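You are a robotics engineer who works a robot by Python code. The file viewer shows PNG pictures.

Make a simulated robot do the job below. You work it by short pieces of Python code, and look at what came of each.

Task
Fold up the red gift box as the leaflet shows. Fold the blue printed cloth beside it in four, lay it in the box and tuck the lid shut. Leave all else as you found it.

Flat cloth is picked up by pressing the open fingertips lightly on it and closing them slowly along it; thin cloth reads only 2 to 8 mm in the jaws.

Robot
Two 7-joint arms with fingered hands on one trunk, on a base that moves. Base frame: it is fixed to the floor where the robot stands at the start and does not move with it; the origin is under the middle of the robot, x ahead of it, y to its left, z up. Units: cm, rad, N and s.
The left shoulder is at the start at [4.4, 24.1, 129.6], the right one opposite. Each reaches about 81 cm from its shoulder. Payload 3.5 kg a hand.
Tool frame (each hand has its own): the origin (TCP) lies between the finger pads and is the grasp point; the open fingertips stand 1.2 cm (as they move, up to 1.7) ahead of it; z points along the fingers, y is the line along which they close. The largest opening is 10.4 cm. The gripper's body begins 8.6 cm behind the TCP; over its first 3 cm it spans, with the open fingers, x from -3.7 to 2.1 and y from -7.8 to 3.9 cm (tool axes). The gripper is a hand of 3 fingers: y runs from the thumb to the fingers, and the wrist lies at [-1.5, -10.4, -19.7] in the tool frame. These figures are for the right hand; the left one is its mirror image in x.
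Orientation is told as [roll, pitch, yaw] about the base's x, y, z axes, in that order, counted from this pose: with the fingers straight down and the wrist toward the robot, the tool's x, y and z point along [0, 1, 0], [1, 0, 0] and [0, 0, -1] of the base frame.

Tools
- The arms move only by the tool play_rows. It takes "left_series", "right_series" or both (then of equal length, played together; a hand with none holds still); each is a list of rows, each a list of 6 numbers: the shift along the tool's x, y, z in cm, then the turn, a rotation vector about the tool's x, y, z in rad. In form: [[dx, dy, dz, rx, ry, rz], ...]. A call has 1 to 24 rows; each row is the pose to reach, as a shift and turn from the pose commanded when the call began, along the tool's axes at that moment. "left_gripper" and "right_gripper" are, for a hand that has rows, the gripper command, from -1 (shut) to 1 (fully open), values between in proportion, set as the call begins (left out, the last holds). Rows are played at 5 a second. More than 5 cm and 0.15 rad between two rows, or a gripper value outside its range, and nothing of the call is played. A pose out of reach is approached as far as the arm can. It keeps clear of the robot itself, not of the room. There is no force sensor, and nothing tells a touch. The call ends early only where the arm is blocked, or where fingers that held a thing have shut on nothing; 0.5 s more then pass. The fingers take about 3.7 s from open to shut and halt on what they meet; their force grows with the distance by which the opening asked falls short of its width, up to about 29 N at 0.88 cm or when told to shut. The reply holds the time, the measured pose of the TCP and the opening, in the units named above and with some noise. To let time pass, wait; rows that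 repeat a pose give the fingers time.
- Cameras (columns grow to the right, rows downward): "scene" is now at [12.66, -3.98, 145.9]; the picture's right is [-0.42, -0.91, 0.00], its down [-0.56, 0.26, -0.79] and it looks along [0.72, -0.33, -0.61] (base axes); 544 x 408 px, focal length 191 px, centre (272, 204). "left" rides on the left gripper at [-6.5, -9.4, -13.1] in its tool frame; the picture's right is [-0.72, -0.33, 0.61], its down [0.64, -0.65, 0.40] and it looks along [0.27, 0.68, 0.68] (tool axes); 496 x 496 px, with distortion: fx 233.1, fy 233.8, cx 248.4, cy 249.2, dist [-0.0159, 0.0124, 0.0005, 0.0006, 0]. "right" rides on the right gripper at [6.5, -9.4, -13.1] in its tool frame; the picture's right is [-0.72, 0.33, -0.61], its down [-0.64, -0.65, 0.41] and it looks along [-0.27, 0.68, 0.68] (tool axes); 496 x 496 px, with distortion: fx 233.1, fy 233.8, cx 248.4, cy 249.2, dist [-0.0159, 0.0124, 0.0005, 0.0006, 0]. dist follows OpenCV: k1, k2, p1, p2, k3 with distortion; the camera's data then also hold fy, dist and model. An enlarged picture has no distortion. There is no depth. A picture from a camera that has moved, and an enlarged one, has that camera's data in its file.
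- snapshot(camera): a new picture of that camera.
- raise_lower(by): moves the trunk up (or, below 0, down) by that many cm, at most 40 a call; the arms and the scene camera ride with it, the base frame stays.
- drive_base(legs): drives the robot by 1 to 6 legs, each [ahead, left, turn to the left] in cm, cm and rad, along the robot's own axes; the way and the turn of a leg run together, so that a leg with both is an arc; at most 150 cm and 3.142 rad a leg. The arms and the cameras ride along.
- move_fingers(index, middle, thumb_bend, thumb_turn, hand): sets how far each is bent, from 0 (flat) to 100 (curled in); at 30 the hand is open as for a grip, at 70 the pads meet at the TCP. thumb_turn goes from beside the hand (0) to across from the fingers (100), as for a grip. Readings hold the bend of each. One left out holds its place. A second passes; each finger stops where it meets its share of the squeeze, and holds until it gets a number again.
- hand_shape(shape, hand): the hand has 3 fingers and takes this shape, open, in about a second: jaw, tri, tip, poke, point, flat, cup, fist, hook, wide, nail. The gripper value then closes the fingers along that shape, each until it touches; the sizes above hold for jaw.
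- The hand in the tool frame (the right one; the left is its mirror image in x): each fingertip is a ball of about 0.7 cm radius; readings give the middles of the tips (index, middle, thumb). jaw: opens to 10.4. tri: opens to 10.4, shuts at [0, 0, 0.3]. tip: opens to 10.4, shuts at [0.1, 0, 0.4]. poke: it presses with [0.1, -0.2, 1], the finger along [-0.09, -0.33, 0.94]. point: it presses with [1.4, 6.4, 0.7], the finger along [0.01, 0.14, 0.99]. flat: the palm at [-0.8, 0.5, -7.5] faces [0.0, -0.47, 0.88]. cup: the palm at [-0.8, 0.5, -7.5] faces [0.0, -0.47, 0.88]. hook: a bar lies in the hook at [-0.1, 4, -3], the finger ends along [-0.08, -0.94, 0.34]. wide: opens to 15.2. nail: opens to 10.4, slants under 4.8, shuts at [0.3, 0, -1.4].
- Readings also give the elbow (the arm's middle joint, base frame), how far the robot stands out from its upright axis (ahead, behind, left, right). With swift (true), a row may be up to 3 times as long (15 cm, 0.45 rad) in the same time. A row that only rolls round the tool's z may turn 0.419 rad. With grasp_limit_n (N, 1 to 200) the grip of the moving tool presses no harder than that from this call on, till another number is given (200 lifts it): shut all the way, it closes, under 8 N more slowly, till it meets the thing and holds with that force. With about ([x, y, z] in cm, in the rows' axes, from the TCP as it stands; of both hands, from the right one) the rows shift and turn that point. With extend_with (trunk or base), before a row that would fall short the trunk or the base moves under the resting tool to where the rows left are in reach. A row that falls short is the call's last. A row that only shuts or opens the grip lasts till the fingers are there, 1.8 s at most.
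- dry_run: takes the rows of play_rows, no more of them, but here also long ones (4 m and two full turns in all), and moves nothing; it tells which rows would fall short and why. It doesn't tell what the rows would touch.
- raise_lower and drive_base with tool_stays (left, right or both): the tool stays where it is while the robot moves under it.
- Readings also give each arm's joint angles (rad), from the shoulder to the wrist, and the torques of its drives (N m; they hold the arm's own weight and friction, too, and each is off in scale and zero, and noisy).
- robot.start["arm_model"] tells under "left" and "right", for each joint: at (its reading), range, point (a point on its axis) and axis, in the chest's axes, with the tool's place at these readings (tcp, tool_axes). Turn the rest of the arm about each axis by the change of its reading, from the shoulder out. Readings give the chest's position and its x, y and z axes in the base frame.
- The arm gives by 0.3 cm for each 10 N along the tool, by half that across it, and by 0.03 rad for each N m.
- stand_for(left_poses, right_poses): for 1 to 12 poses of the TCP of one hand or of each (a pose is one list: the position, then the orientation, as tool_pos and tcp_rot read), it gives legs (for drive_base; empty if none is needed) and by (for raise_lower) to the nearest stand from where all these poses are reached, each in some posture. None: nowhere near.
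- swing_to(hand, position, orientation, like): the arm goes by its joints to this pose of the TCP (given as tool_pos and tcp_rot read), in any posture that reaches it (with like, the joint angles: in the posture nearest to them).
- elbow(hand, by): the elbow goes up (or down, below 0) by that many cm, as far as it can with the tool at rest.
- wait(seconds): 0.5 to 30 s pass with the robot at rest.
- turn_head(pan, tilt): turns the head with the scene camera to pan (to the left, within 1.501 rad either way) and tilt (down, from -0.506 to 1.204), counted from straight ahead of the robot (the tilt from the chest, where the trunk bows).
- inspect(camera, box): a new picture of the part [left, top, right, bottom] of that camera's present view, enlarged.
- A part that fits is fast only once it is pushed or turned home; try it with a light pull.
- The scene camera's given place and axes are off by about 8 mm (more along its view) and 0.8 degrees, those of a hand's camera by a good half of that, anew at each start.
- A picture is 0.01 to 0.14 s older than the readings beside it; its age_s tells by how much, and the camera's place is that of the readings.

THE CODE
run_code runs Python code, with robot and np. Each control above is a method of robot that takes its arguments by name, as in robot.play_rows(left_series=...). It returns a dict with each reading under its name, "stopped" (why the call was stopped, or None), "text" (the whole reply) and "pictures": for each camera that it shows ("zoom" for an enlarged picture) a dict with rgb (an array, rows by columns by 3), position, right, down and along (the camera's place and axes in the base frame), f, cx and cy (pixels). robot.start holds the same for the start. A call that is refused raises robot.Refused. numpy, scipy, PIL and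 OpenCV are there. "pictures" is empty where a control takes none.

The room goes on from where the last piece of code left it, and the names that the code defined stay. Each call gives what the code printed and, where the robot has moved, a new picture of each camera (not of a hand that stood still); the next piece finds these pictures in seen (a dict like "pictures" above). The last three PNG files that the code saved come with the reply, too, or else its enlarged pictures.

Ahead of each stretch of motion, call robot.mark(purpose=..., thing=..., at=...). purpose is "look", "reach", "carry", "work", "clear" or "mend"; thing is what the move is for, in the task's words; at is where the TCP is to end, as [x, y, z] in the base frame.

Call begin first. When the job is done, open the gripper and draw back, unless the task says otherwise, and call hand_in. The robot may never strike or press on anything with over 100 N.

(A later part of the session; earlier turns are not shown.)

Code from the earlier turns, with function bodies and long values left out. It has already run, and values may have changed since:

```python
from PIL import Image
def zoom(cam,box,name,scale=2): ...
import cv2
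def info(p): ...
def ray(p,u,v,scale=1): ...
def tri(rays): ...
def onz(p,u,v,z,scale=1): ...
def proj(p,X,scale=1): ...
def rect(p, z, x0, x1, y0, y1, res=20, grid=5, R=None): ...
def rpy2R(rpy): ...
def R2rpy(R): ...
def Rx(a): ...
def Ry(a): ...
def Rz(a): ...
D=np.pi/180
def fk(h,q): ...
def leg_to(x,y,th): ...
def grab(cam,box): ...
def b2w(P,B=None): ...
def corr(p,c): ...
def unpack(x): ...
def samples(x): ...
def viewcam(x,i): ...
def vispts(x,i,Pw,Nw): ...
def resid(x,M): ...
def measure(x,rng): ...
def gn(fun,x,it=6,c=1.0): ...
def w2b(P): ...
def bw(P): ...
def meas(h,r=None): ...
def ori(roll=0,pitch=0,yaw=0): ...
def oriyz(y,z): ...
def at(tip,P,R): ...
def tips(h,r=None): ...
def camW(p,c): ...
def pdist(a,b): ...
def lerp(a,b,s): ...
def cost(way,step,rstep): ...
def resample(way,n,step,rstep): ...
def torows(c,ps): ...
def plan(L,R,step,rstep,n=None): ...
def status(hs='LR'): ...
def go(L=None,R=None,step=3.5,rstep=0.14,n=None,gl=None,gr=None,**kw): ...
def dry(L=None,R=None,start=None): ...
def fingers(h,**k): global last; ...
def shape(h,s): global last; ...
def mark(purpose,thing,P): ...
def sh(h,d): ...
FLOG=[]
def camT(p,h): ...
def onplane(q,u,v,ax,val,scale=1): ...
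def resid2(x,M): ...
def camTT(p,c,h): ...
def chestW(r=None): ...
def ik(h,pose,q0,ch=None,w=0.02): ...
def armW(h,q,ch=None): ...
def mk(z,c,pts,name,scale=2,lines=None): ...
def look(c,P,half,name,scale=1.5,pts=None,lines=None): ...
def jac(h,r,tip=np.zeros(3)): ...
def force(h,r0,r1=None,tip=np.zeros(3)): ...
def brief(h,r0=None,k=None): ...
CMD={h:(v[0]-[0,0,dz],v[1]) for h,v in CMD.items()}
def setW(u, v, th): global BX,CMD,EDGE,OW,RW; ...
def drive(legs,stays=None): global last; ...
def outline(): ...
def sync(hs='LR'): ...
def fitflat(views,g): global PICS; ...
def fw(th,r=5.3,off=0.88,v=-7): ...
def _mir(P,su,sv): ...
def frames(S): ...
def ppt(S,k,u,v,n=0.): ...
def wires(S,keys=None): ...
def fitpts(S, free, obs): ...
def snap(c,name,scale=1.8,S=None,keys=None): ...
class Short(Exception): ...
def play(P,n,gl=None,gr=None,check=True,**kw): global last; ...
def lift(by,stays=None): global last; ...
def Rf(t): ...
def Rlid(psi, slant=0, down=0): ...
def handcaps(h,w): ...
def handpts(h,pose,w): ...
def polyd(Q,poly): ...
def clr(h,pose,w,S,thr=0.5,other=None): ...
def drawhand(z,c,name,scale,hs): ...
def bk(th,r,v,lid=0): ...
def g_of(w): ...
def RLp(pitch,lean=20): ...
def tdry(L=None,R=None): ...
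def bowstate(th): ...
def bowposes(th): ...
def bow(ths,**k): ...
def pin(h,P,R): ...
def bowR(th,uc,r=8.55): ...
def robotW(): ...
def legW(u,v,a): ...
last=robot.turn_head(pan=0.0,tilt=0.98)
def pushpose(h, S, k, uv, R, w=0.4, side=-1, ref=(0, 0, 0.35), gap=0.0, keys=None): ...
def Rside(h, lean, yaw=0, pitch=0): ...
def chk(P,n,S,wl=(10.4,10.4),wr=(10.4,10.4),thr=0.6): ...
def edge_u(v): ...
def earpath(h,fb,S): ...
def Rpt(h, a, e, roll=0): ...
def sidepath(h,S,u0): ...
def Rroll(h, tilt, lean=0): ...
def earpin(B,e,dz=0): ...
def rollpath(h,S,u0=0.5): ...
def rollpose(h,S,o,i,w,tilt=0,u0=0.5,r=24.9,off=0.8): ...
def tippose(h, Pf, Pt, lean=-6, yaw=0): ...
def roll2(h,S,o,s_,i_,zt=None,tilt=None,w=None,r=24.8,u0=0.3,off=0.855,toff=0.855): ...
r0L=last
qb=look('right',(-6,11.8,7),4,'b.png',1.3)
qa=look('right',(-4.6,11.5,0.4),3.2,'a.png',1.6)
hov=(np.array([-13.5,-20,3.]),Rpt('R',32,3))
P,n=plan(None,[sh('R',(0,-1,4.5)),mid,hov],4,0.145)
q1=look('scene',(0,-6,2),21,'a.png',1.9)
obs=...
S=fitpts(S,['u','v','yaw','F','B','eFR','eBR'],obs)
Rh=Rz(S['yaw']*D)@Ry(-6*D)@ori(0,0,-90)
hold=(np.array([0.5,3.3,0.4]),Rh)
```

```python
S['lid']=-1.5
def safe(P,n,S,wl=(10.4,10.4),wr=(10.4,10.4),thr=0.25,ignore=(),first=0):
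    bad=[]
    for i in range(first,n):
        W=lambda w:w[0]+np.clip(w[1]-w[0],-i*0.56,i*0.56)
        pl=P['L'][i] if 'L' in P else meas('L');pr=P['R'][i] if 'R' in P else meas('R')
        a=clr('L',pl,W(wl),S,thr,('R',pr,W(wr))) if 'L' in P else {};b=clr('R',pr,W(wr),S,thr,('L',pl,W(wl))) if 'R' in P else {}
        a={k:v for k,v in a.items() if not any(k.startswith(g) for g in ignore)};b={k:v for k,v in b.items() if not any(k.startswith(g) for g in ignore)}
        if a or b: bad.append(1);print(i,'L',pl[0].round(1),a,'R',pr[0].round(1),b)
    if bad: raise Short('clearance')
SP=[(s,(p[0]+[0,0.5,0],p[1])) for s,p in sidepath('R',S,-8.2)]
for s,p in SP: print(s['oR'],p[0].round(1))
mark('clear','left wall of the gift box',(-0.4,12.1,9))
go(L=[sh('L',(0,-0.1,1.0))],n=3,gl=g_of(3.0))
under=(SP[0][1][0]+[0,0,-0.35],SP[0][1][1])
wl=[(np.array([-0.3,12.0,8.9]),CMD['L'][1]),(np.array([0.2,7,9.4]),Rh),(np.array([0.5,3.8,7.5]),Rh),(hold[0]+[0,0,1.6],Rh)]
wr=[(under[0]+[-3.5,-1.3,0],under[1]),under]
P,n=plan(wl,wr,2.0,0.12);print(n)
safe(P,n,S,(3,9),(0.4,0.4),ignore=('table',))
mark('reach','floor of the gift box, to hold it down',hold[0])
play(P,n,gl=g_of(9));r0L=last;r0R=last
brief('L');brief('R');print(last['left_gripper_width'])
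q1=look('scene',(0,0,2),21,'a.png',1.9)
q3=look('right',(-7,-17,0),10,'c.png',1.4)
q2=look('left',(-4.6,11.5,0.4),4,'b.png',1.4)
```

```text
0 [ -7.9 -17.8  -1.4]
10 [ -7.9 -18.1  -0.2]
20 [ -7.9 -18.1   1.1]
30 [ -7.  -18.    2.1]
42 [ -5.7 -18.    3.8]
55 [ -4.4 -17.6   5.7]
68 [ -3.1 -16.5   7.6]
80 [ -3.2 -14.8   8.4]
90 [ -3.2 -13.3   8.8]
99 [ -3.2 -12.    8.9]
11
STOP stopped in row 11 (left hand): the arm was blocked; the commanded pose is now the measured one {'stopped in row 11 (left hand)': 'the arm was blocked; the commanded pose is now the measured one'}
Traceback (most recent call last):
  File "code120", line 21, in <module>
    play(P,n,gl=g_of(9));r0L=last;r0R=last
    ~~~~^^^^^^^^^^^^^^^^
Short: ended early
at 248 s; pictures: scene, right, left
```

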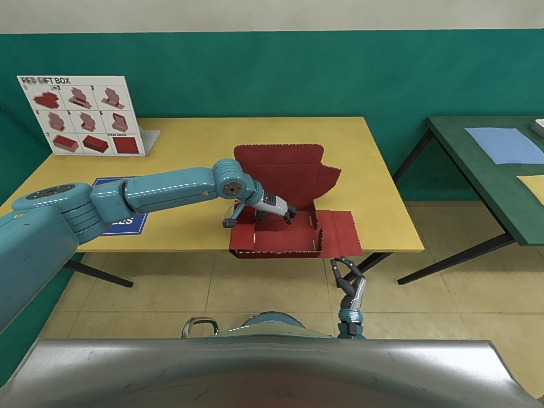

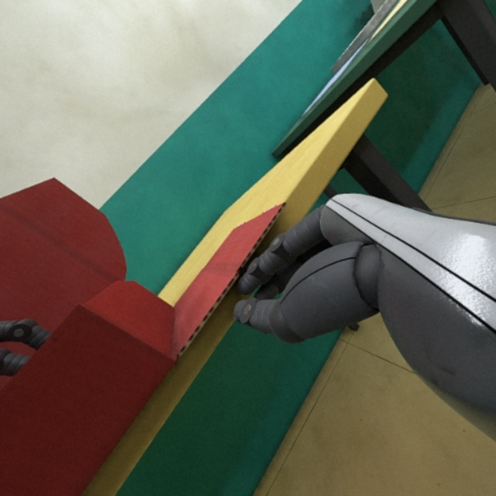

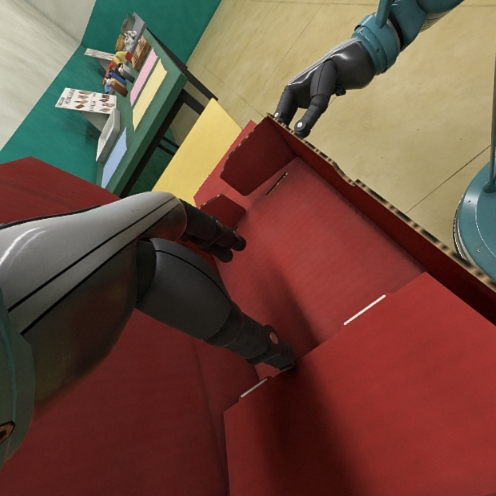

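```python
print(last['text']);status()
q1=look('scene',(0,3,4),20,'a.png',1.9)
q2=look('left',(-1,9,6),11,'b.png',1.5)
q3=look('right',(-3,10,6),12,'c.png',1.4)
```

```text
t: 247.9
left_tool_pos: [57.76, -22.86, 86.94]
left_tcp_rot: [0.12, 0.066, -1.388]
left_gripper_width: 9.6
left_shape: jaw
left_bend: [32.0, 33.0, 34.0, 99.0]
left_fingertips: [[-0.58, 5.57, 0.44], [1.13, 5.66, 0.44], [0.18, -4.5, 0.55]]
left_joint angles: [1.141, 0.438, -1.482, 1.686, -1.972, 0.902, 2.773]
left_joint torques: [9.32, 1.46, 3.51, 1.78, 0.2, -0.03, -0.02]
left_elbow: [40.3, 9.4, 111.0]
right_tool_pos: [51.03, -44.33, 78.29]
right_tcp_rot: [1.625, 0.0, -0.88]
right_gripper_width: 0.48
right_shape: jaw
right_bend: [68.0, 69.0, 67.0, 100.0]
right_fingertips: [[0.63, 0.9, 0.37], [-1.17, 0.93, 0.33], [0.03, -1.06, 0.3]]
right_joint angles: [-0.272, 0.37, -0.684, 1.304, 1.025, 1.108, 0.972]
right_joint torques: [-0.53, 1.32, 0.44, 3.61, -0.45, 0.65, -0.1]
right_elbow: [17.8, -62.4, 97.3]
left joints allow a turn about the tool's z of: [6.283, -0.175]
right joints allow a turn about the tool's z of: [4.014, -1.047]
trunk travel left (down, up): [-34.7, 40.7]
robot x, y, heading: [15.51, -29.39, 0.152]
stands out: [47.0, 24.0, 40.0, 41.0]
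chest position: [18.97, -28.59, 125.2]
chest axes: [[0.9842, 0.1506, -0.0933], [-0.1512, 0.9885, 0.0003], [0.0922, 0.0138, 0.9956]]
head pan, tilt: [-0.002, 0.979]
stopped in row 11 (left hand): the arm was blocked; the commanded pose is now the measured one
L p [0.98 2.29 6.87] rpy [  7.   4. -87.] err [0. 0. 0.] [0. 0. 0.] w 9.6 [32.0, 33.0, 34.0, 99.0] 
   tips [[0.73, -3.25, 6.0], [2.43, -3.27, 6.2], [1.01, 6.82, 6.64]] q [1.14, 0.44, -1.48, 1.69, -1.97, 0.9, 2.77]
R p [ -8.56 -18.08  -1.78] rpy [ 93.  -0. -58.] err [0. 0. 0.] [0. 0. 0.] w 0.48 [68.0, 69.0, 67.0, 100.0] 
   tips [[-7.8, -18.67, -1.13], [-7.74, -18.67, -2.93], [-8.87, -17.03, -1.73]] q [-0.27, 0.37, -0.68, 1.3, 1.02, 1.11, 0.97]
at 249 s; pictures: a.png, b.png, c.png
```

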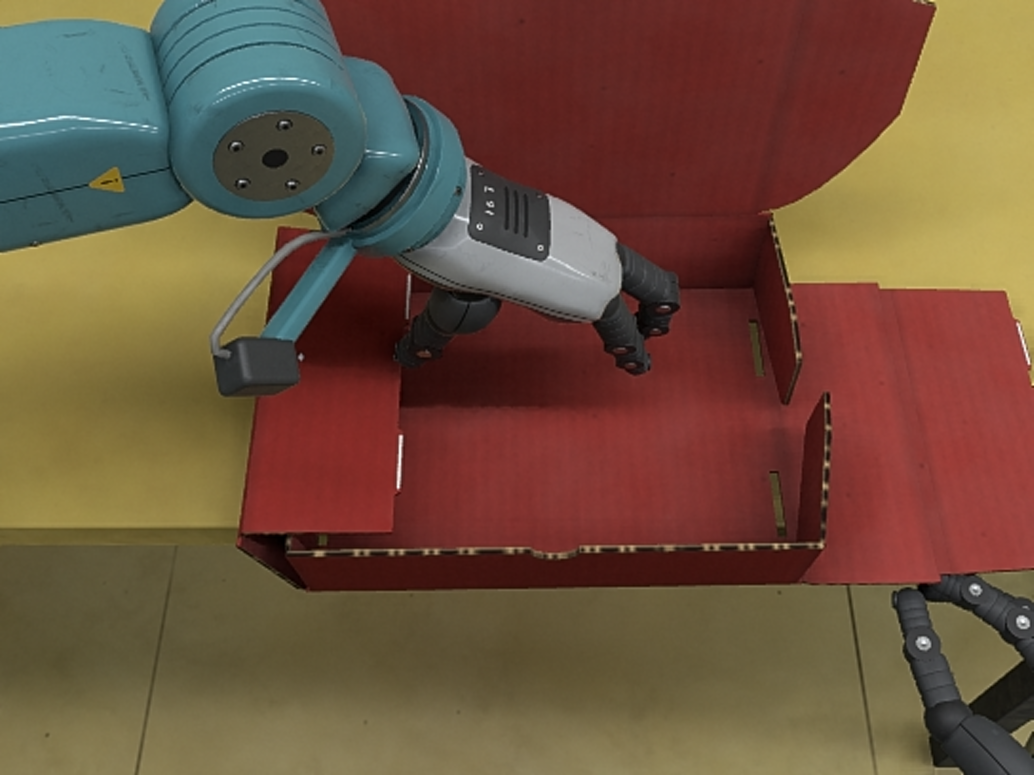

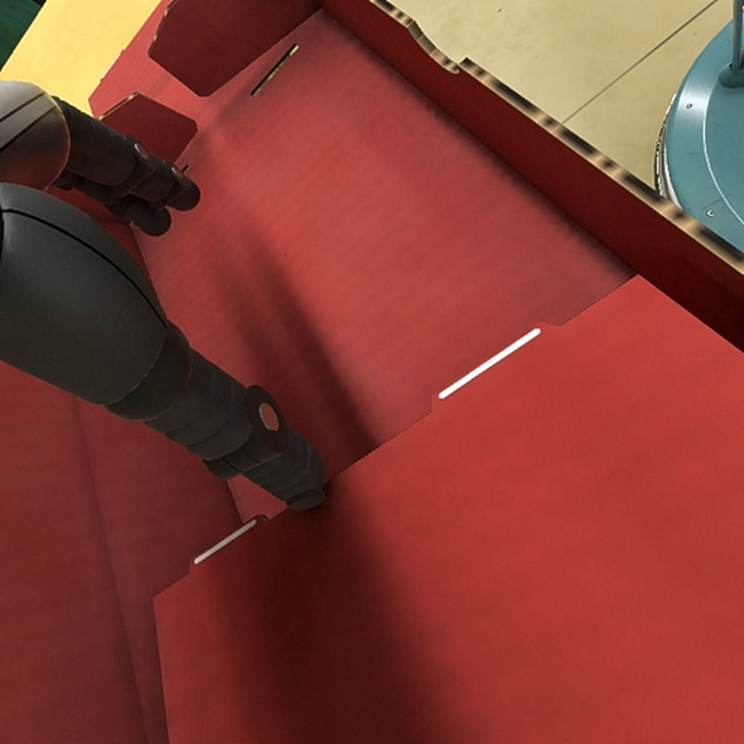

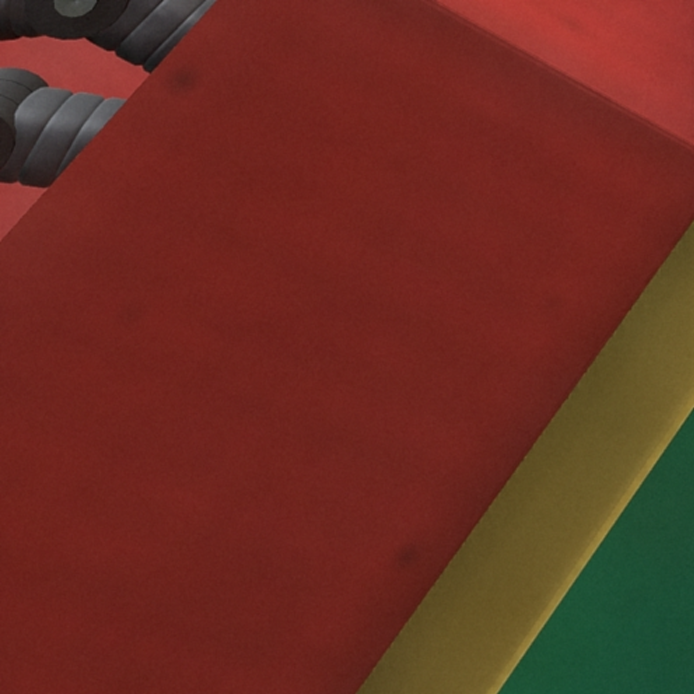

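```python
for i in range(-12,0):
    r=FLOG[i];print(i,r['t'],list(r['pictures'].keys()),r['left_gripper_width'],meas('L',r)[0].round(2),meas('R',r)[0].round(2))
def crop(p,c,P,half,name,sc=6):
    q=camW(p,c);uv=proj(q,np.array(P,float))[0];h=int(half/np.linalg.norm(q['position']-np.array(P))*p['f'])
    x,y=uv.astype(int);im=p['rgb'][max(0,y-h):y+h,max(0,x-h):x+h]
    Image.fromarray(cv2.resize(im,None,fx=sc,fy=sc,interpolation=cv2.INTER_CUBIC)).save(name)
r=FLOG[-2]
if 'left' in r['pictures']: crop(r['pictures']['left'],'left',(-2,12,4),10,'a.png',4)
if 'scene' in r['pictures']: crop(r['pictures']['scene'],'scene',(-2,12,4),12,'b.png',10)
```

```text
-12 229.3 [] 4.98 [-0.22 10.51  5.2 ] [  2.95 -10.44   4.16]
-11 230.1 [] 4.2 [-0.3  10.88  4.02] [  2.95 -10.44   4.16]
-10 231.1 [] 2.84 [-0.34 11.51  3.3 ] [  2.95 -10.43   4.16]
-9 232.8 [] 1.72 [-0.35 12.04  2.87] [  3.02 -10.52   4.16]
-8 233.7 [] 1.64 [-0.35 12.08  2.8 ] [  2.91 -10.46   4.36]
-7 234.8 [] 1.56 [-0.36 12.05  2.78] [  2.34 -10.16   9.36]
-6 236.7 [] 1.56 [-0.26 12.12  2.77] [-4.76 12.65  9.2 ]
-5 237.6 [] 1.54 [-0.29 12.09  2.78] [-4.77 12.6   8.05]
-4 238.5 [] 1.52 [-0.31 12.14  2.79] [-4.74 12.76  8.03]
-3 243.1 [] 1.48 [-0.27 12.06  2.78] [-13.53 -19.94   3.  ]
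-2 244.2 [] 3.08 [-0.36 11.99  3.28] [-13.46 -19.92   3.04]
-1 247.9 [] 9.6 [0.98 2.29 6.87] [ -8.56 -18.08  -1.78]
at 249 s; pictures: none, as the robot has not moved
```

```python
def rectp(q,O,ex,ey,x0,x1,y0,y1,res=100,grid=0.5):
    xs=np.arange(x0,x1,1/res);ys=np.arange(y1,y0,-1/res);X,Y=np.meshgrid(xs,ys)
    Pp=np.array(O,float)+X[...,None]*np.array(ex,float)+Y[...,None]*np.array(ey,float)
    uv=proj(q,Pp.reshape(-1,3)).reshape(*X.shape,2).astype(np.float32)
    im=cv2.remap(q['rgb'],uv[...,0],uv[...,1],cv2.INTER_CUBIC)
    im=np.clip((im/255.)**0.7*255,0,255).astype(np.uint8).copy()
    if grid:
        for x in np.arange(np.ceil(x0/grid)*grid,x1,grid):
            px=int((x-x0)*res);cv2.line(im,(px,0),(px,12),(0,255,255),1);cv2.putText(im,'%g'%round(x,2),(px+2,24),0,0.4,(0,255,255))
            for y in np.arange(np.ceil(y0/grid)*grid,y1,grid): cv2.circle(im,(px,int((y1-y)*res)),1,(0,255,255),-1)
        for y in np.arange(np.ceil(y0/grid)*grid,y1,grid):
            py=int((y1-y)*res);cv2.putText(im,'%g'%round(y,2),(2,py),0,0.4,(0,255,255))
    return im
print(qb['position'],qa['position'])
a=rectp(qb,(-8.75,0,0),(0,1,0),(0,0,1),10,13.5,4.5,8.5,160)
Image.fromarray(a).save('a.png')
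b=rectp(qa,(0,0,0.27),(0,1,0),(1,0,0),10.3,12.8,-5,-1.5,200,0.25)
Image.fromarray(b).save('b.png')
```

```text
[-14.784   2.96   18.413] [-14.803   3.105  18.341]
at 249 s; pictures: a.png, b.png
```

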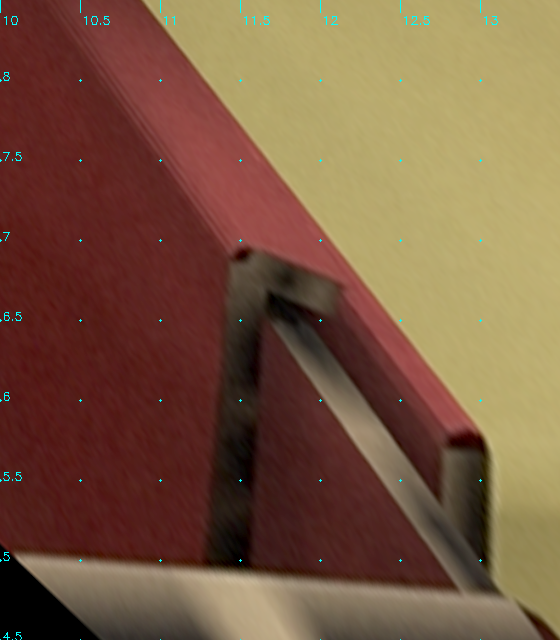

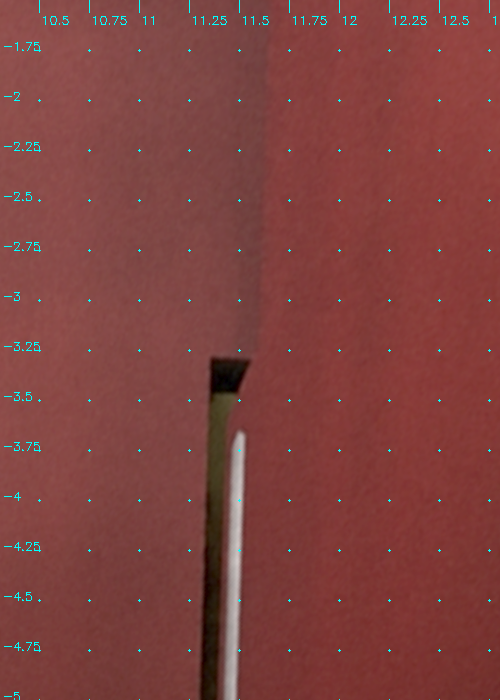

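```python
obs=[(q1,1.9,(753,321),'base',6.35,-11.72),(q1,1.9,(761,376),'base',2.8,-11.72),(q1,1.9,(774,471),'base',-2.8,-11.72),(q1,1.9,(783,535),'base',-6.35,-11.72),
(q1,1.9,(941,581),'oR',-8.82,-19.08),(q1,1.9,(877,283),'oR',8.82,-19.08),(q1,1.9,(1005,291),'iR',8.1,-26.5),(q1,1.9,(304,589),'oL',-8.82,12.32),
(q1,1.9,(824,545),'F',-15.5,-12.1),(q1,1.9,(287,553),'F',-15.5,12.1),(q1,1.9,(772,213),'B',15.5,-12.1),(q1,1.9,(828,393),'eFR',-13.7,-20.3),(q1,1.9,(801,369),'eBR',13.7,-20.3),
(q1,1.9,(393,532),'iL',-8.1,26.5),(q1,1.9,(237,542),'oL',-8.82,19.08),(q1,1.9,(277,229),'oL',8.82,19.08),(q2,1.5,(638,275),'iL',-8.1,26.5),(q2,1.5,(154,597),'iL',8.1,26.5)]
S.update(oL=68,sL=50,iL=70)
S=fitpts(S,['u','v','yaw','F','B','eFR','eBR','oL','sL','iL'],obs)
print([ (k,ppt(S,*k).round(1)) for k in [('iL',0,26.5),('iL',0,25),('iL',0,19.88),('oL',0,19.08)]])
Rh=Rz(S['yaw']*D)@Ry(-6*D)@ori(0,0,-90)
hold=(np.array([0.5,1.5,0.4]),Rh)
print(clr('L',(hold[0]+[0,0,1],Rh),4.5,S,1.5))
PR=[roll2('R',dict(S,F=88,eFR=90,eBR=90),90,19,60,zt=4.6),roll2('R',S,90,28,72,zt=4.2),roll2('R',S,90,40,85,zt=3.6),roll2('R',S,90,52,93,zt=3.0),roll2('R',S,90,63,99,zt=2.6),roll2('R',S,90,70,108,zt=2.3)]
for s,p,w,t in PR: print(s['sR']+s['iR'],clr('L',(hold[0]+[0,0,1],Rh),4.5,s,1.2,('R',p,w)))
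tdry(L=[(hold[0]+[0,0,4],Rh),hold])
```

```text
{'u': -0.1, 'v': 1.3, 'yaw': 1.8, 'F': 84.6, 'B': 88.7, 'eFR': 77.9, 'eBR': 85.2, 'oL': 72.0, 'sL': 64.4, 'iL': 51.5} res [ 0.04 -0.04  0.01 -0.01  0.   -0.02 -0.01  0.04 -0.19  0.05 -0.08 -0.07
  0.09 -0.02  0.07  0.06  0.07  0.03 -0.13 -0.02  0.12  0.09  0.03 -0.18
 -0.01 -0.07  0.1  -0.08 -0.06  0.14  0.05 -0.18  0.13 -0.04  0.01 -0.01]
[(('iL', 0, 26.5), array([-0.3,  8.6,  6.2])), (('iL', 0, 25), array([-0.4, 10.1,  6.4])), (('iL', 0, 19.88), array([-0.5, 15.1,  7.1])), (('oL', 0, 19.08), array([-0.5, 15.7,  6.6]))]
{'base:i2': 1.2, 'base:i3': -0.0, 'base:m2': 1.2, 'base:m3': 0.1, 'base:t3': 0.1, 'table:i2': 1.5, 'table:i3': 0.3, 'table:m2': 1.5, 'table:m3': 0.4, 'table:t3': 0.4}
79 {'base:i2': 1.2, 'base:i3': -0.0, 'base:m3': 0.1, 'base:t3': 0.1, 'table:i3': 0.3, 'table:m3': 0.4, 'table:t3': 0.4}
100 {'base:i2': 1.2, 'base:i3': -0.0, 'base:m3': 0.1, 'base:t3': 0.1, 'iR:m1': 0.5, 'iR:m2': 1.1, 'table:i3': 0.3, 'table:m3': 0.4, 'table:t3': 0.4}
125 {'base:i2': 1.2, 'base:i3': -0.0, 'base:m3': 0.1, 'base:t3': 0.1, 'iR:m1': 1.1, 'iR:m2': 1.1, 'table:i3': 0.3, 'table:m3': 0.4, 'table:t3': 0.4, 'hand:m1': 1.1}
145 {'base:i2': 1.2, 'base:i3': -0.0, 'base:m3': 0.1, 'base:t3': 0.1, 'table:i3': 0.3, 'table:m3': 0.4, 'table:t3': 0.4, 'hand:m1': 1.1}
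162 {'base:i2': 1.2, 'base:i3': -0.0, 'base:m3': 0.1, 'base:t3': 0.1, 'table:i3': 0.3, 'table:m3': 0.4, 'table:t3': 0.4}
178 {'base:i2': 1.2, 'base:i3': -0.0, 'base:m3': 0.1, 'base:t3': 0.1, 'table:i3': 0.3, 'table:m3': 0.4, 'table:t3': 0.4}
every row is in reach
at 249 s; pictures: scene
```

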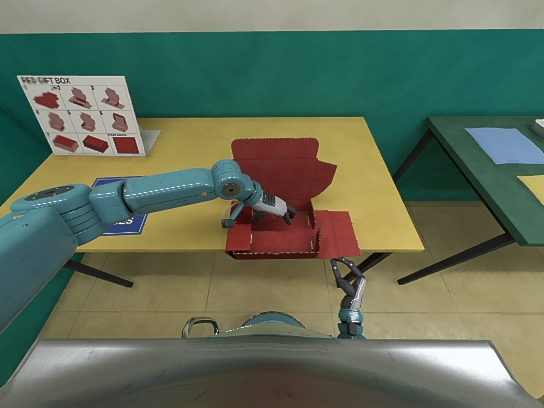

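```python
sync()
hold=(np.array([0.4,2.3,0.3]),Rh)
mark('reach','floor of the gift box, to hold it down',hold[0])
go(L=[(np.array([0.7,2.0,6.3]),lerp(CMD['L'],hold,0.6)[1])],n=6,gl=g_of(3.5))
go(L=[(hold[0]+[0,0,1.7],Rh)],n=4);r0L=last
brief('L');print(last['left_gripper_width'])
q1=look('scene',(0,0,2),21,'a.png',1.9,lines=wires(S))
q3=look('right',(-7,-17,0),10,'c.png',1.4,lines=wires(S,['oR','sR','iR']))
```

```text
L err [-0.07  0.13 -0.16] [-0.6 -0.  -0.2] tips [[-0.14, -0.16, 1.35], [1.51, 0.01, 1.59], [0.23, 4.97, 1.51]] [57.0, 57.0, 56.0, 100.0] 
3.6
at 252 s; pictures: scene, left, a.png, c.png
```

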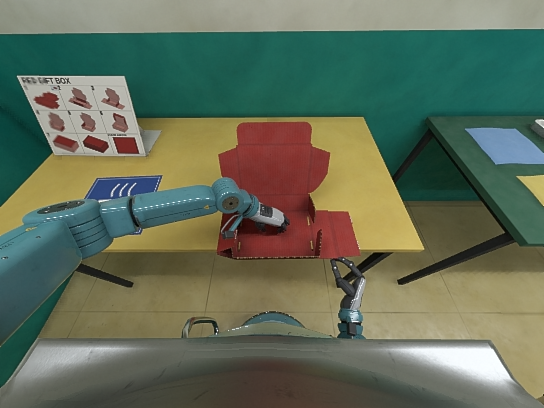

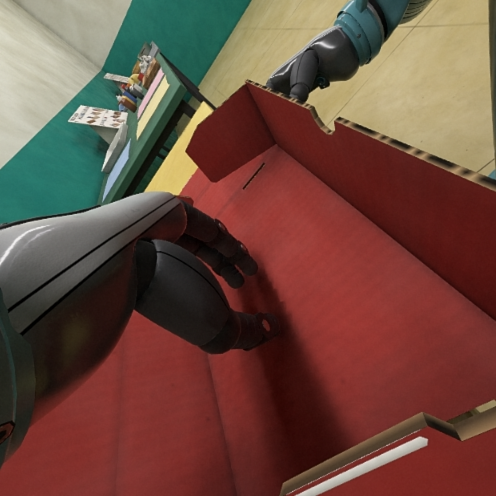

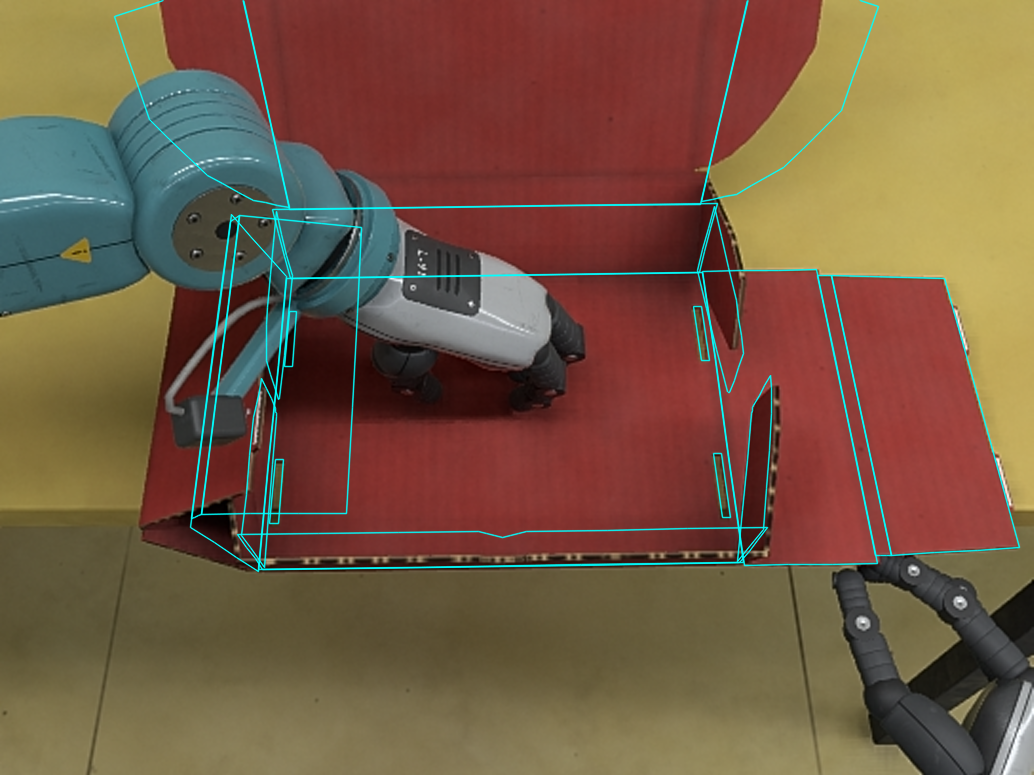

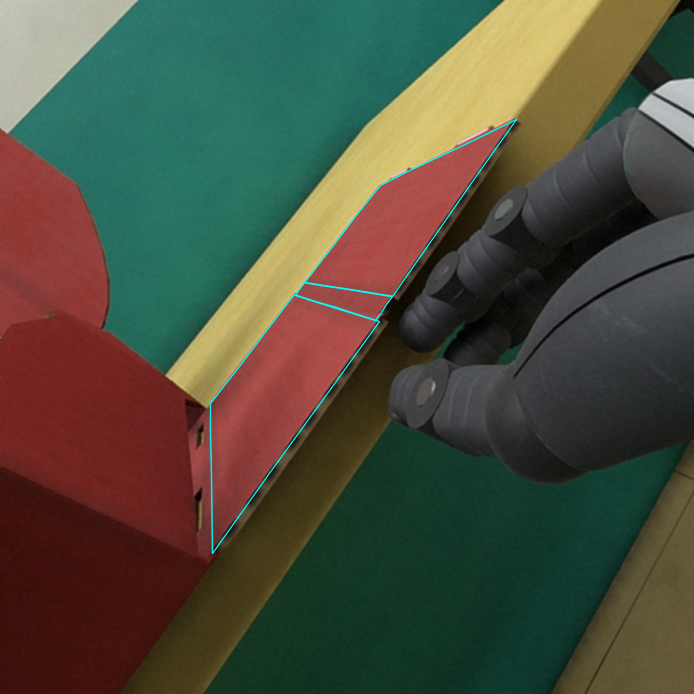

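```python
q1=look('scene',(2,0,4),24,'a.png',1.9)
q2=look('left',(-4,12,10),9,'b.png',1.4)
```

```text
at 252 s; pictures: a.png, b.png
```

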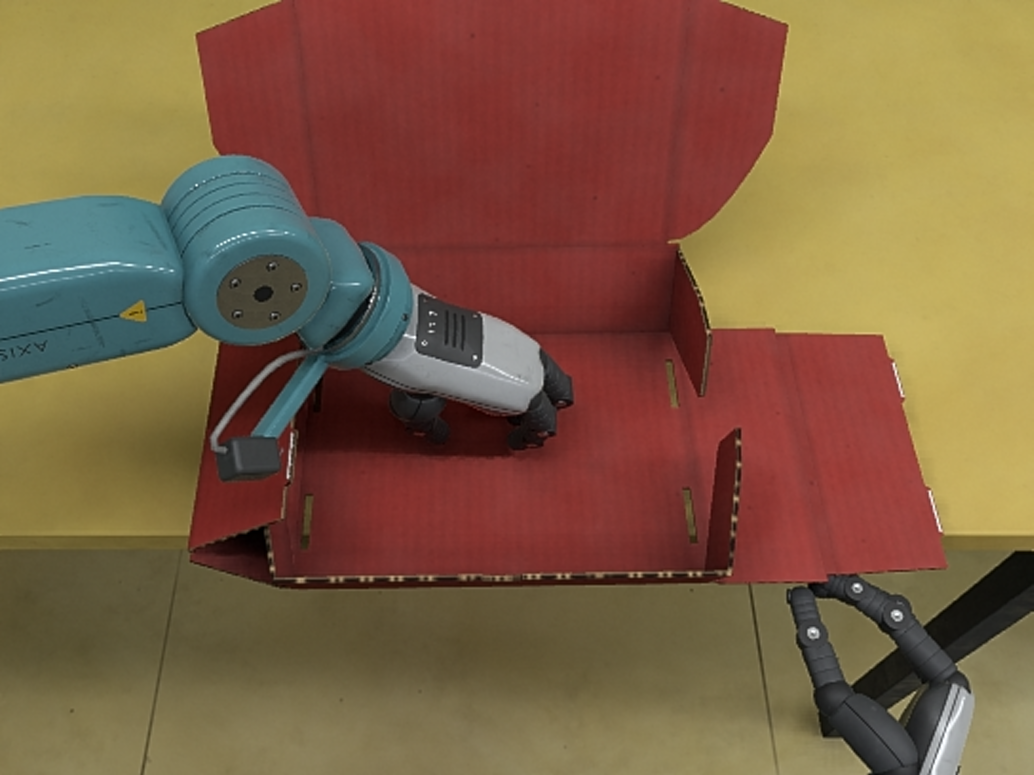

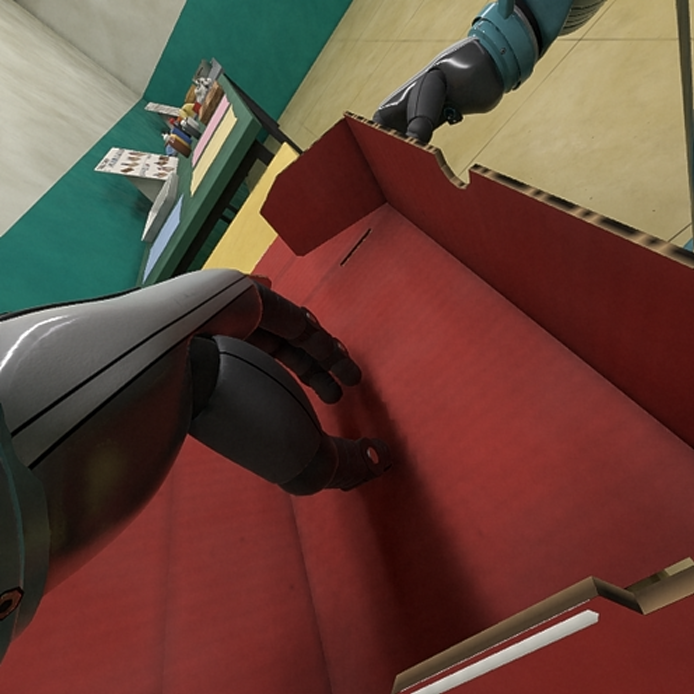

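```python
obs=[(q1,1.9,(668,361),'base',6.35,-11.72),(q1,1.9,(675,407),'base',2.8,-11.72),(q1,1.9,(686,488),'base',-2.8,-11.72),(q1,1.9,(694,543),'base',-6.35,-11.72),(q1,1.9,(310,494),'base',-2.8,11.72),(q1,1.9,(304,548),'base',-6.35,11.72),
(q1,1.9,(827,581),'oR',-8.82,-19.08),(q1,1.9,(774,328),'oR',8.82,-19.08),(q1,1.9,(881,335),'iR',8.1,-26.5),
(q1,1.9,(731,574),'F',-15.5,-12.1),(q1,1.9,(273,580),'F',-15.5,12.1),(q1,1.9,(678,244),'B',15.5,-12.1),(q1,1.9,(740,429),'eFR',-13.7,-20.3),(q1,1.9,(710,333),'eBR',13.7,-20.3),(q1,1.9,(703,396),'eBR',9.2,-20.3),
(q1,1.9,(282,520),'iL',-8.1,26.5),(q1,1.9,(189,561),'oL',-8.82,19.08),(q1,1.9,(191,550),'iL',-8.4,19.88),(q1,1.9,(788,26),'dR',29.6,-17.1),(q1,1.9,(196,35),'dL',29.6,17.1)]
S.update(oL=50,sL=40,iL=55,B=62,F=74)
S=fitpts(S,['u','v','yaw','F','B','lid','eFR','eBR','oL','sL','iL'],obs)
SP=[(s,(p[0]+[0,0.5,0],p[1])) for s,p in sidepath('R',S,-8.2)]
for s,p in SP: print(s['oR'],p[0].round(1),clr('R',p,0.4,s,0.0))
mark('work','right side wall of the gift box',SP[-1][1][0])
go(L=[hold],R=[(SP[0][1][0]+[0,0,-0.3],SP[0][1][1])],n=3);brief('L',r0L);r0R=last
go(R=[p for s,p in SP[:6]],step=1.4,rstep=0.1);brief('L',r0L);brief('R',r0R)
q1=look('scene',(2,-4,4),22,'a.png',1.9,lines=wires(SP[5][0]))
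```

```text
{'u': -0.2, 'v': 1.3, 'yaw': 1.9, 'F': 74.9, 'B': 64.2, 'lid': 1.6, 'eFR': 77.6, 'eBR': 85.6, 'oL': 45.7, 'sL': 59.0, 'iL': 42.8} res [ 0.07 -0.03  0.04  0.04  0.03 -0.01  0.    0.   -0.09 -0.04 -0.02  0.05
 -0.13  0.05 -0.13 -0.01  0.14  0.01  0.1  -0.01 -0.13  0.04  0.08 -0.12
  0.03 -0.14  0.02  0.03 -0.01 -0.    0.04 -0.08  0.    0.1  -0.03  0.01
 -0.01  0.01 -0.01 -0.01]
0 [ -8.1 -16.6  -1.4] {'sR:i2': -0.0}
10 [ -8.1 -16.9  -0.2] {'oR:i3': -0.1}
20 [ -8.1 -16.9   1.1] {'oR:i3': -0.2, 'oR:t3': -0.1, 'sR:i3': -0.0}
30 [ -7.2 -16.7   2.1] {'oR:i3': -0.1, 'oR:t3': -0.3, 'sR:i3': -0.0}
42 [ -5.8 -16.8   3.8] {'oR:t2': -0.3, 'oR:t3': -0.4, 'sR:i3': -0.0, 'sR:t2': -0.2, 'sR:t3': -0.2}
55 [ -4.5 -16.3   5.7] {'oR:t3': -0.4, 'sR:t2': -0.0, 'sR:t3': -0.4, 'iR:t2': -0.1, 'iR:t3': -0.2}
68 [ -3.3 -15.3   7.6] {'sR:t3': -0.2, 'iR:t3': -0.5}
80 [ -3.3 -13.6   8.4] {'sR:t3': -0.0, 'iR:i3': -0.0, 'iR:t3': -0.5}
90 [ -3.3 -12.1   8.8] {'eFR:m3': -0.4, 'iR:i3': -0.1, 'iR:t3': -0.5}
99 [ -3.4 -10.7   8.9] {'iR:i3': -0.0, 'iR:t3': -0.5}
L err [-0.05 -0.15  1.15] [-0.5 -0.1 -0.2] tips [[-0.14, -0.05, 1.07], [1.53, -0.27, 1.2], [0.3, 4.98, 1.09]] [59.0, 57.0, 55.0, 100.0] F [-4.9  5.4 25.7]
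L err [ 0.03 -0.25  1.1 ] [-1.  -0.2 -0.2] tips [[-0.07, 0.02, 1.14], [1.61, -0.37, 1.17], [0.41, 4.12, 1.11]] [61.0, 57.0, 57.0, 100.0] F [-2.   1.6 22.7]
R err [-0.07  0.04  0.07] [-0.3  0.1 -0. ] tips [[-3.57, -16.38, 6.3], [-3.84, -16.82, 4.58], [-5.24, -15.51, 5.52]] [69.0, 69.0, 69.0, 100.0] F [-2.4 -2.4 -1.5]
at 254 s; pictures: scene, right, left, a.png
```

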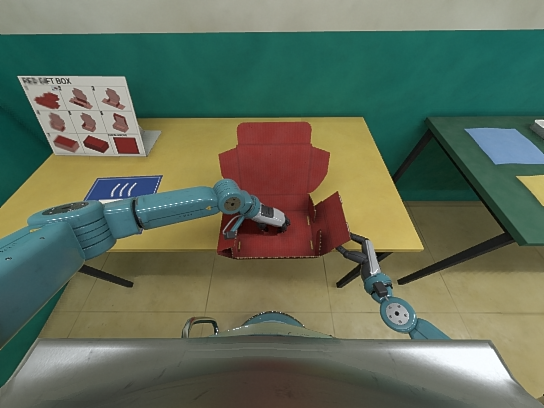

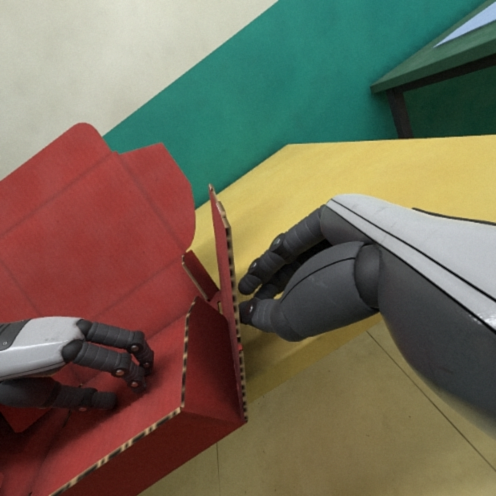

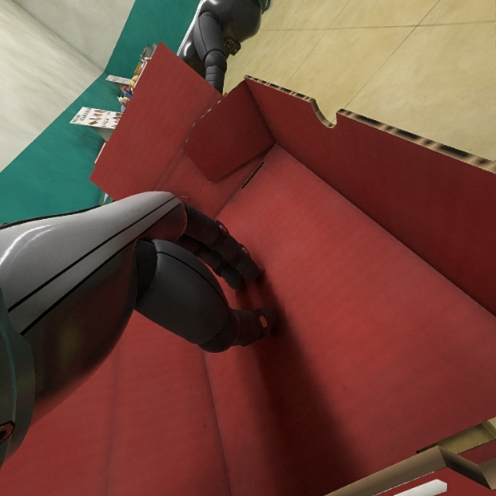

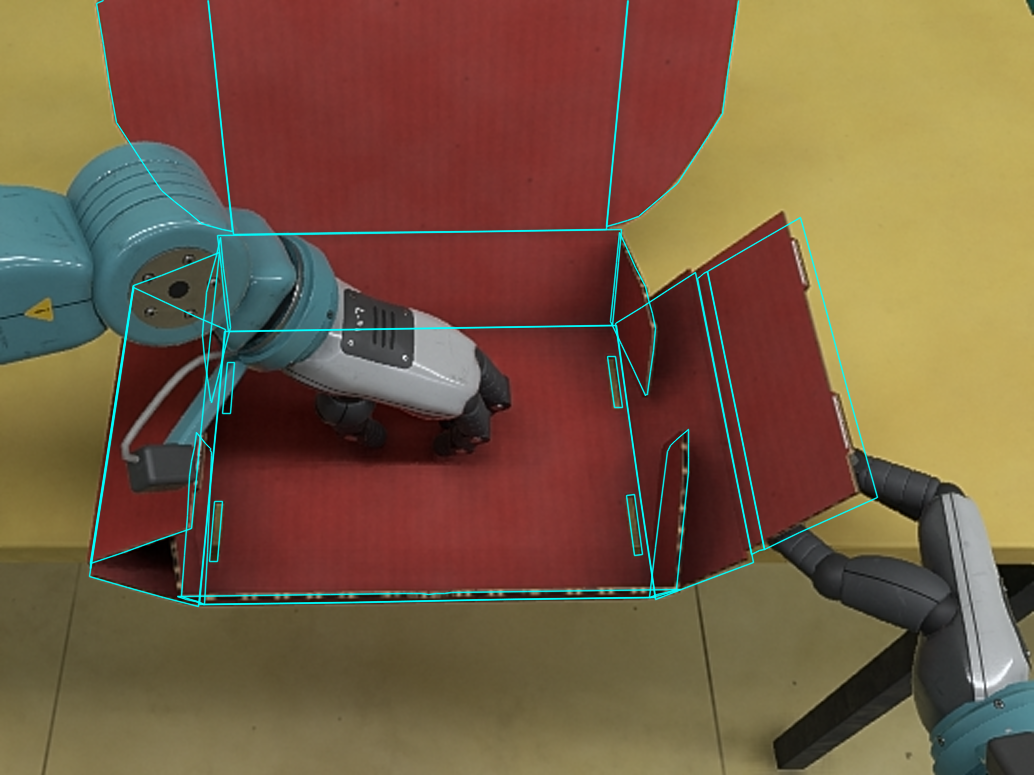

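```python
go(R=[p for s,p in SP[6:]],step=1.2,rstep=0.1);brief('L',r0L);brief('R',r0R)
q1=look('scene',(2,-4,4),22,'a.png',1.9,lines=wires(SP[-1][0]))
```

```text
L err [ 0.02 -0.26  1.1 ] [-1.  -0.2 -0.2] tips [[-0.07, 0.01, 1.14], [1.6, -0.38, 1.17], [0.41, 4.11, 1.11]] [61.0, 57.0, 57.0, 100.0] F [-2.3  3.  23.8]
R err [-0.09 -0.14  0.09] [-0.2 -0.1  0.1] tips [[-2.41, -10.63, 9.33], [-2.71, -11.46, 7.77], [-4.06, -10.51, 8.82]] [69.0, 69.0, 69.0, 100.0] F [-0.7 -6.1 -3.7]
at 256 s; pictures: scene, right, a.png
```

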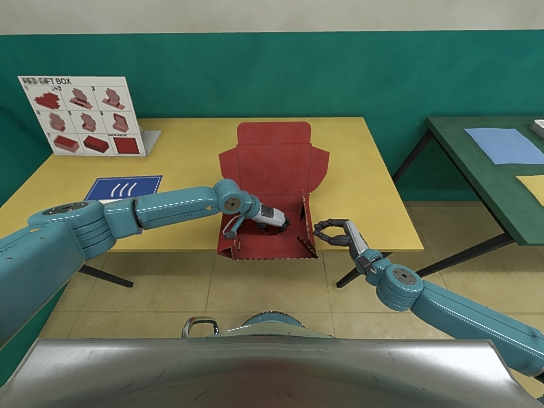

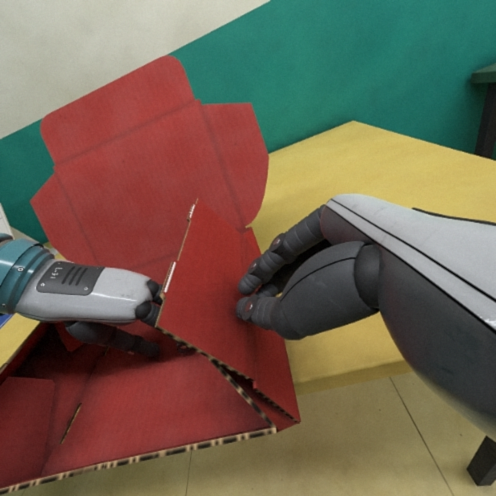

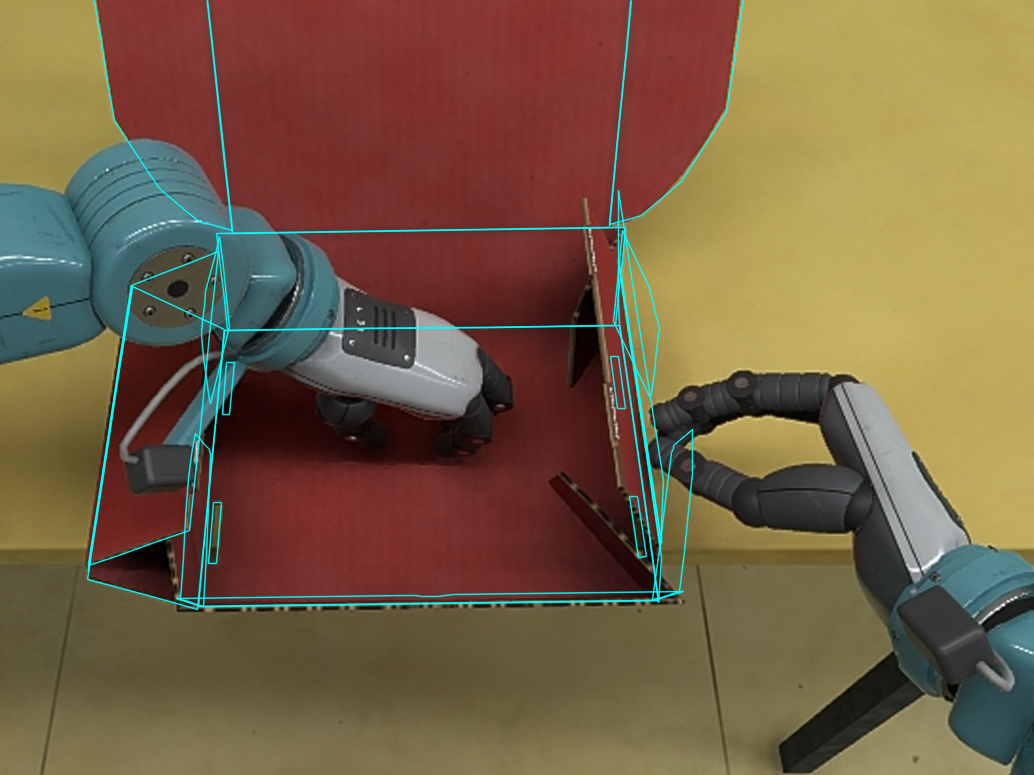

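```python
S.update(oR=55,eBR=90,eFR=82)
def earpose(S,B,e,back=0.,lean=-12):
    s=dict(S,B=B,eBR=e);R=Rz(S['yaw']*D)@Ry((90-B+lean)*D)@Rz(-(e-90)*D*0.5)@ori(0,0,90)
    return s,at((0,0,.35),ppt(s,'eBR',12.6+back,-17.9),R)
s,E0=earpose(S,64,90,5.0)
s1,E1=earpose(S,64,90,0)
print(E0[0].round(1),E1[0].round(1),clr('R',E1,2.6,s1,0.6))
a=CMD['R'];top=(np.array([-1.5,-20.3,15.0]),lerp(a,E0,0.5)[1])
wr=[(np.array([-3.3,-15.5,10.5]),lerp(a,E0,0.08)[1]),(np.array([-3.0,-20.5,12.3]),lerp(a,E0,0.25)[1]),top,(np.array([3.5,-14.5,14.0]),lerp(a,E0,0.85)[1]),E0]
P,n=plan(None,wr,2.5,0.145);print(n)
for i in range(n): print(i,P['R'][i][0].round(1),clr('R',P['R'][i],0.4,S,0.8,('L',meas('L'),3.5)))
tdry(R=P['R'][:24]);tdry(R=[E0,E1]+[earpose(S,B,95)[1] for B in (73,82,91)])
```

```text
[  7.6 -10.4  11.1] [  5.4 -10.4   6.6] {}
16
0 [ -3.3 -13.1   9.7] {'iR:i1': 0.6, 'iR:m1': -1.0, 'iR:m2': -0.1, 'iR:t1': -0.0, 'iR:p2': 0.5}
1 [ -3.3 -15.4  10.5] {'iR:i1': 0.4, 'iR:i2': 0.5, 'iR:m1': -0.7, 'iR:m2': -0.8, 'iR:m3': -0.1, 'iR:t1': -0.6, 'iR:t2': -0.0}
2 [ -3.2 -17.4  11.2] {'iR:i2': 0.3, 'iR:i3': 0.5, 'iR:m1': 0.7, 'iR:m2': -0.8, 'iR:m3': -0.8, 'iR:t1': 0.5, 'iR:t2': -0.6, 'iR:t3': -0.2}
3 [ -3.1 -19.4  11.9] {'iR:i2': 0.5, 'iR:i3': -0.1, 'iR:m2': 0.4, 'iR:m3': 0.0, 'iR:t2': 0.7, 'iR:t3': -0.8}
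4 [ -2.8 -20.5  12.6] {'iR:i3': 0.5, 'iR:m3': 0.7, 'iR:t3': 0.4}
5 [ -2.4 -20.4  13.4] {'iR:m3': 0.7}
6 [ -2.  -20.4  14.1] {}
7 [ -1.6 -20.3  14.8] {}
8 [ -0.7 -19.4  14.8] {}
9 [  0.2 -18.3  14.7] {}
10 [  1.2 -17.2  14.5] {}
11 [  2.2 -16.   14.3] {}
12 [  3.1 -14.9  14.1] {}
13 [  4.5 -13.5  13.3] {}
14 [  6.  -11.9  12.2] {}
15 [  7.6 -10.4  11.1] {}
every row is in reach
every row is in reach
at 256 s; pictures: scene
```

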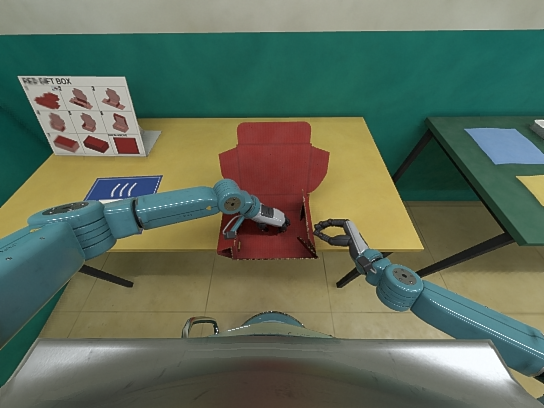

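```python
top=(np.array([-1.5,-20.6,15.6]),top[1])
wr=[wr[0],(np.array([-3.0,-20.8,12.3]),wr[1][1]),top,(np.array([3.5,-14.5,15.0]),wr[3][1]),E0]
P,n=plan(None,wr,2.5,0.145)
mark('reach','back right ear of the gift box',E1[0])
play({'R':P['R'][:7]},7);play({'R':P['R'][7:]},n-7,gr=g_of(2.6));r0R=last
brief('R');brief('L',r0L)
q1=look('scene',(2,-4,4),22,'a.png',1.9,lines=wires(S))
q3=look('right',(5,-10.5,6),9,'c.png',1.4,lines=wires(S,['B','eBR','oR','iR']))
```

```text
R err [-0.08 -0.02  0.04] [ 0.  -0.   0.1] tips [[6.62, -8.42, 10.83], [8.31, -8.35, 10.47], [7.56, -12.44, 10.87]] [60.0, 60.0, 61.0, 100.0] 
L err [ 0.03 -0.25  1.1 ] [-1.  -0.2 -0.2] tips [[-0.07, 0.02, 1.14], [1.61, -0.37, 1.17], [0.48, 4.22, 1.2]] [61.0, 57.0, 57.0, 100.0] F [-2.2  2.6 23.2]
at 261 s; pictures: scene, right, a.png, c.png
```

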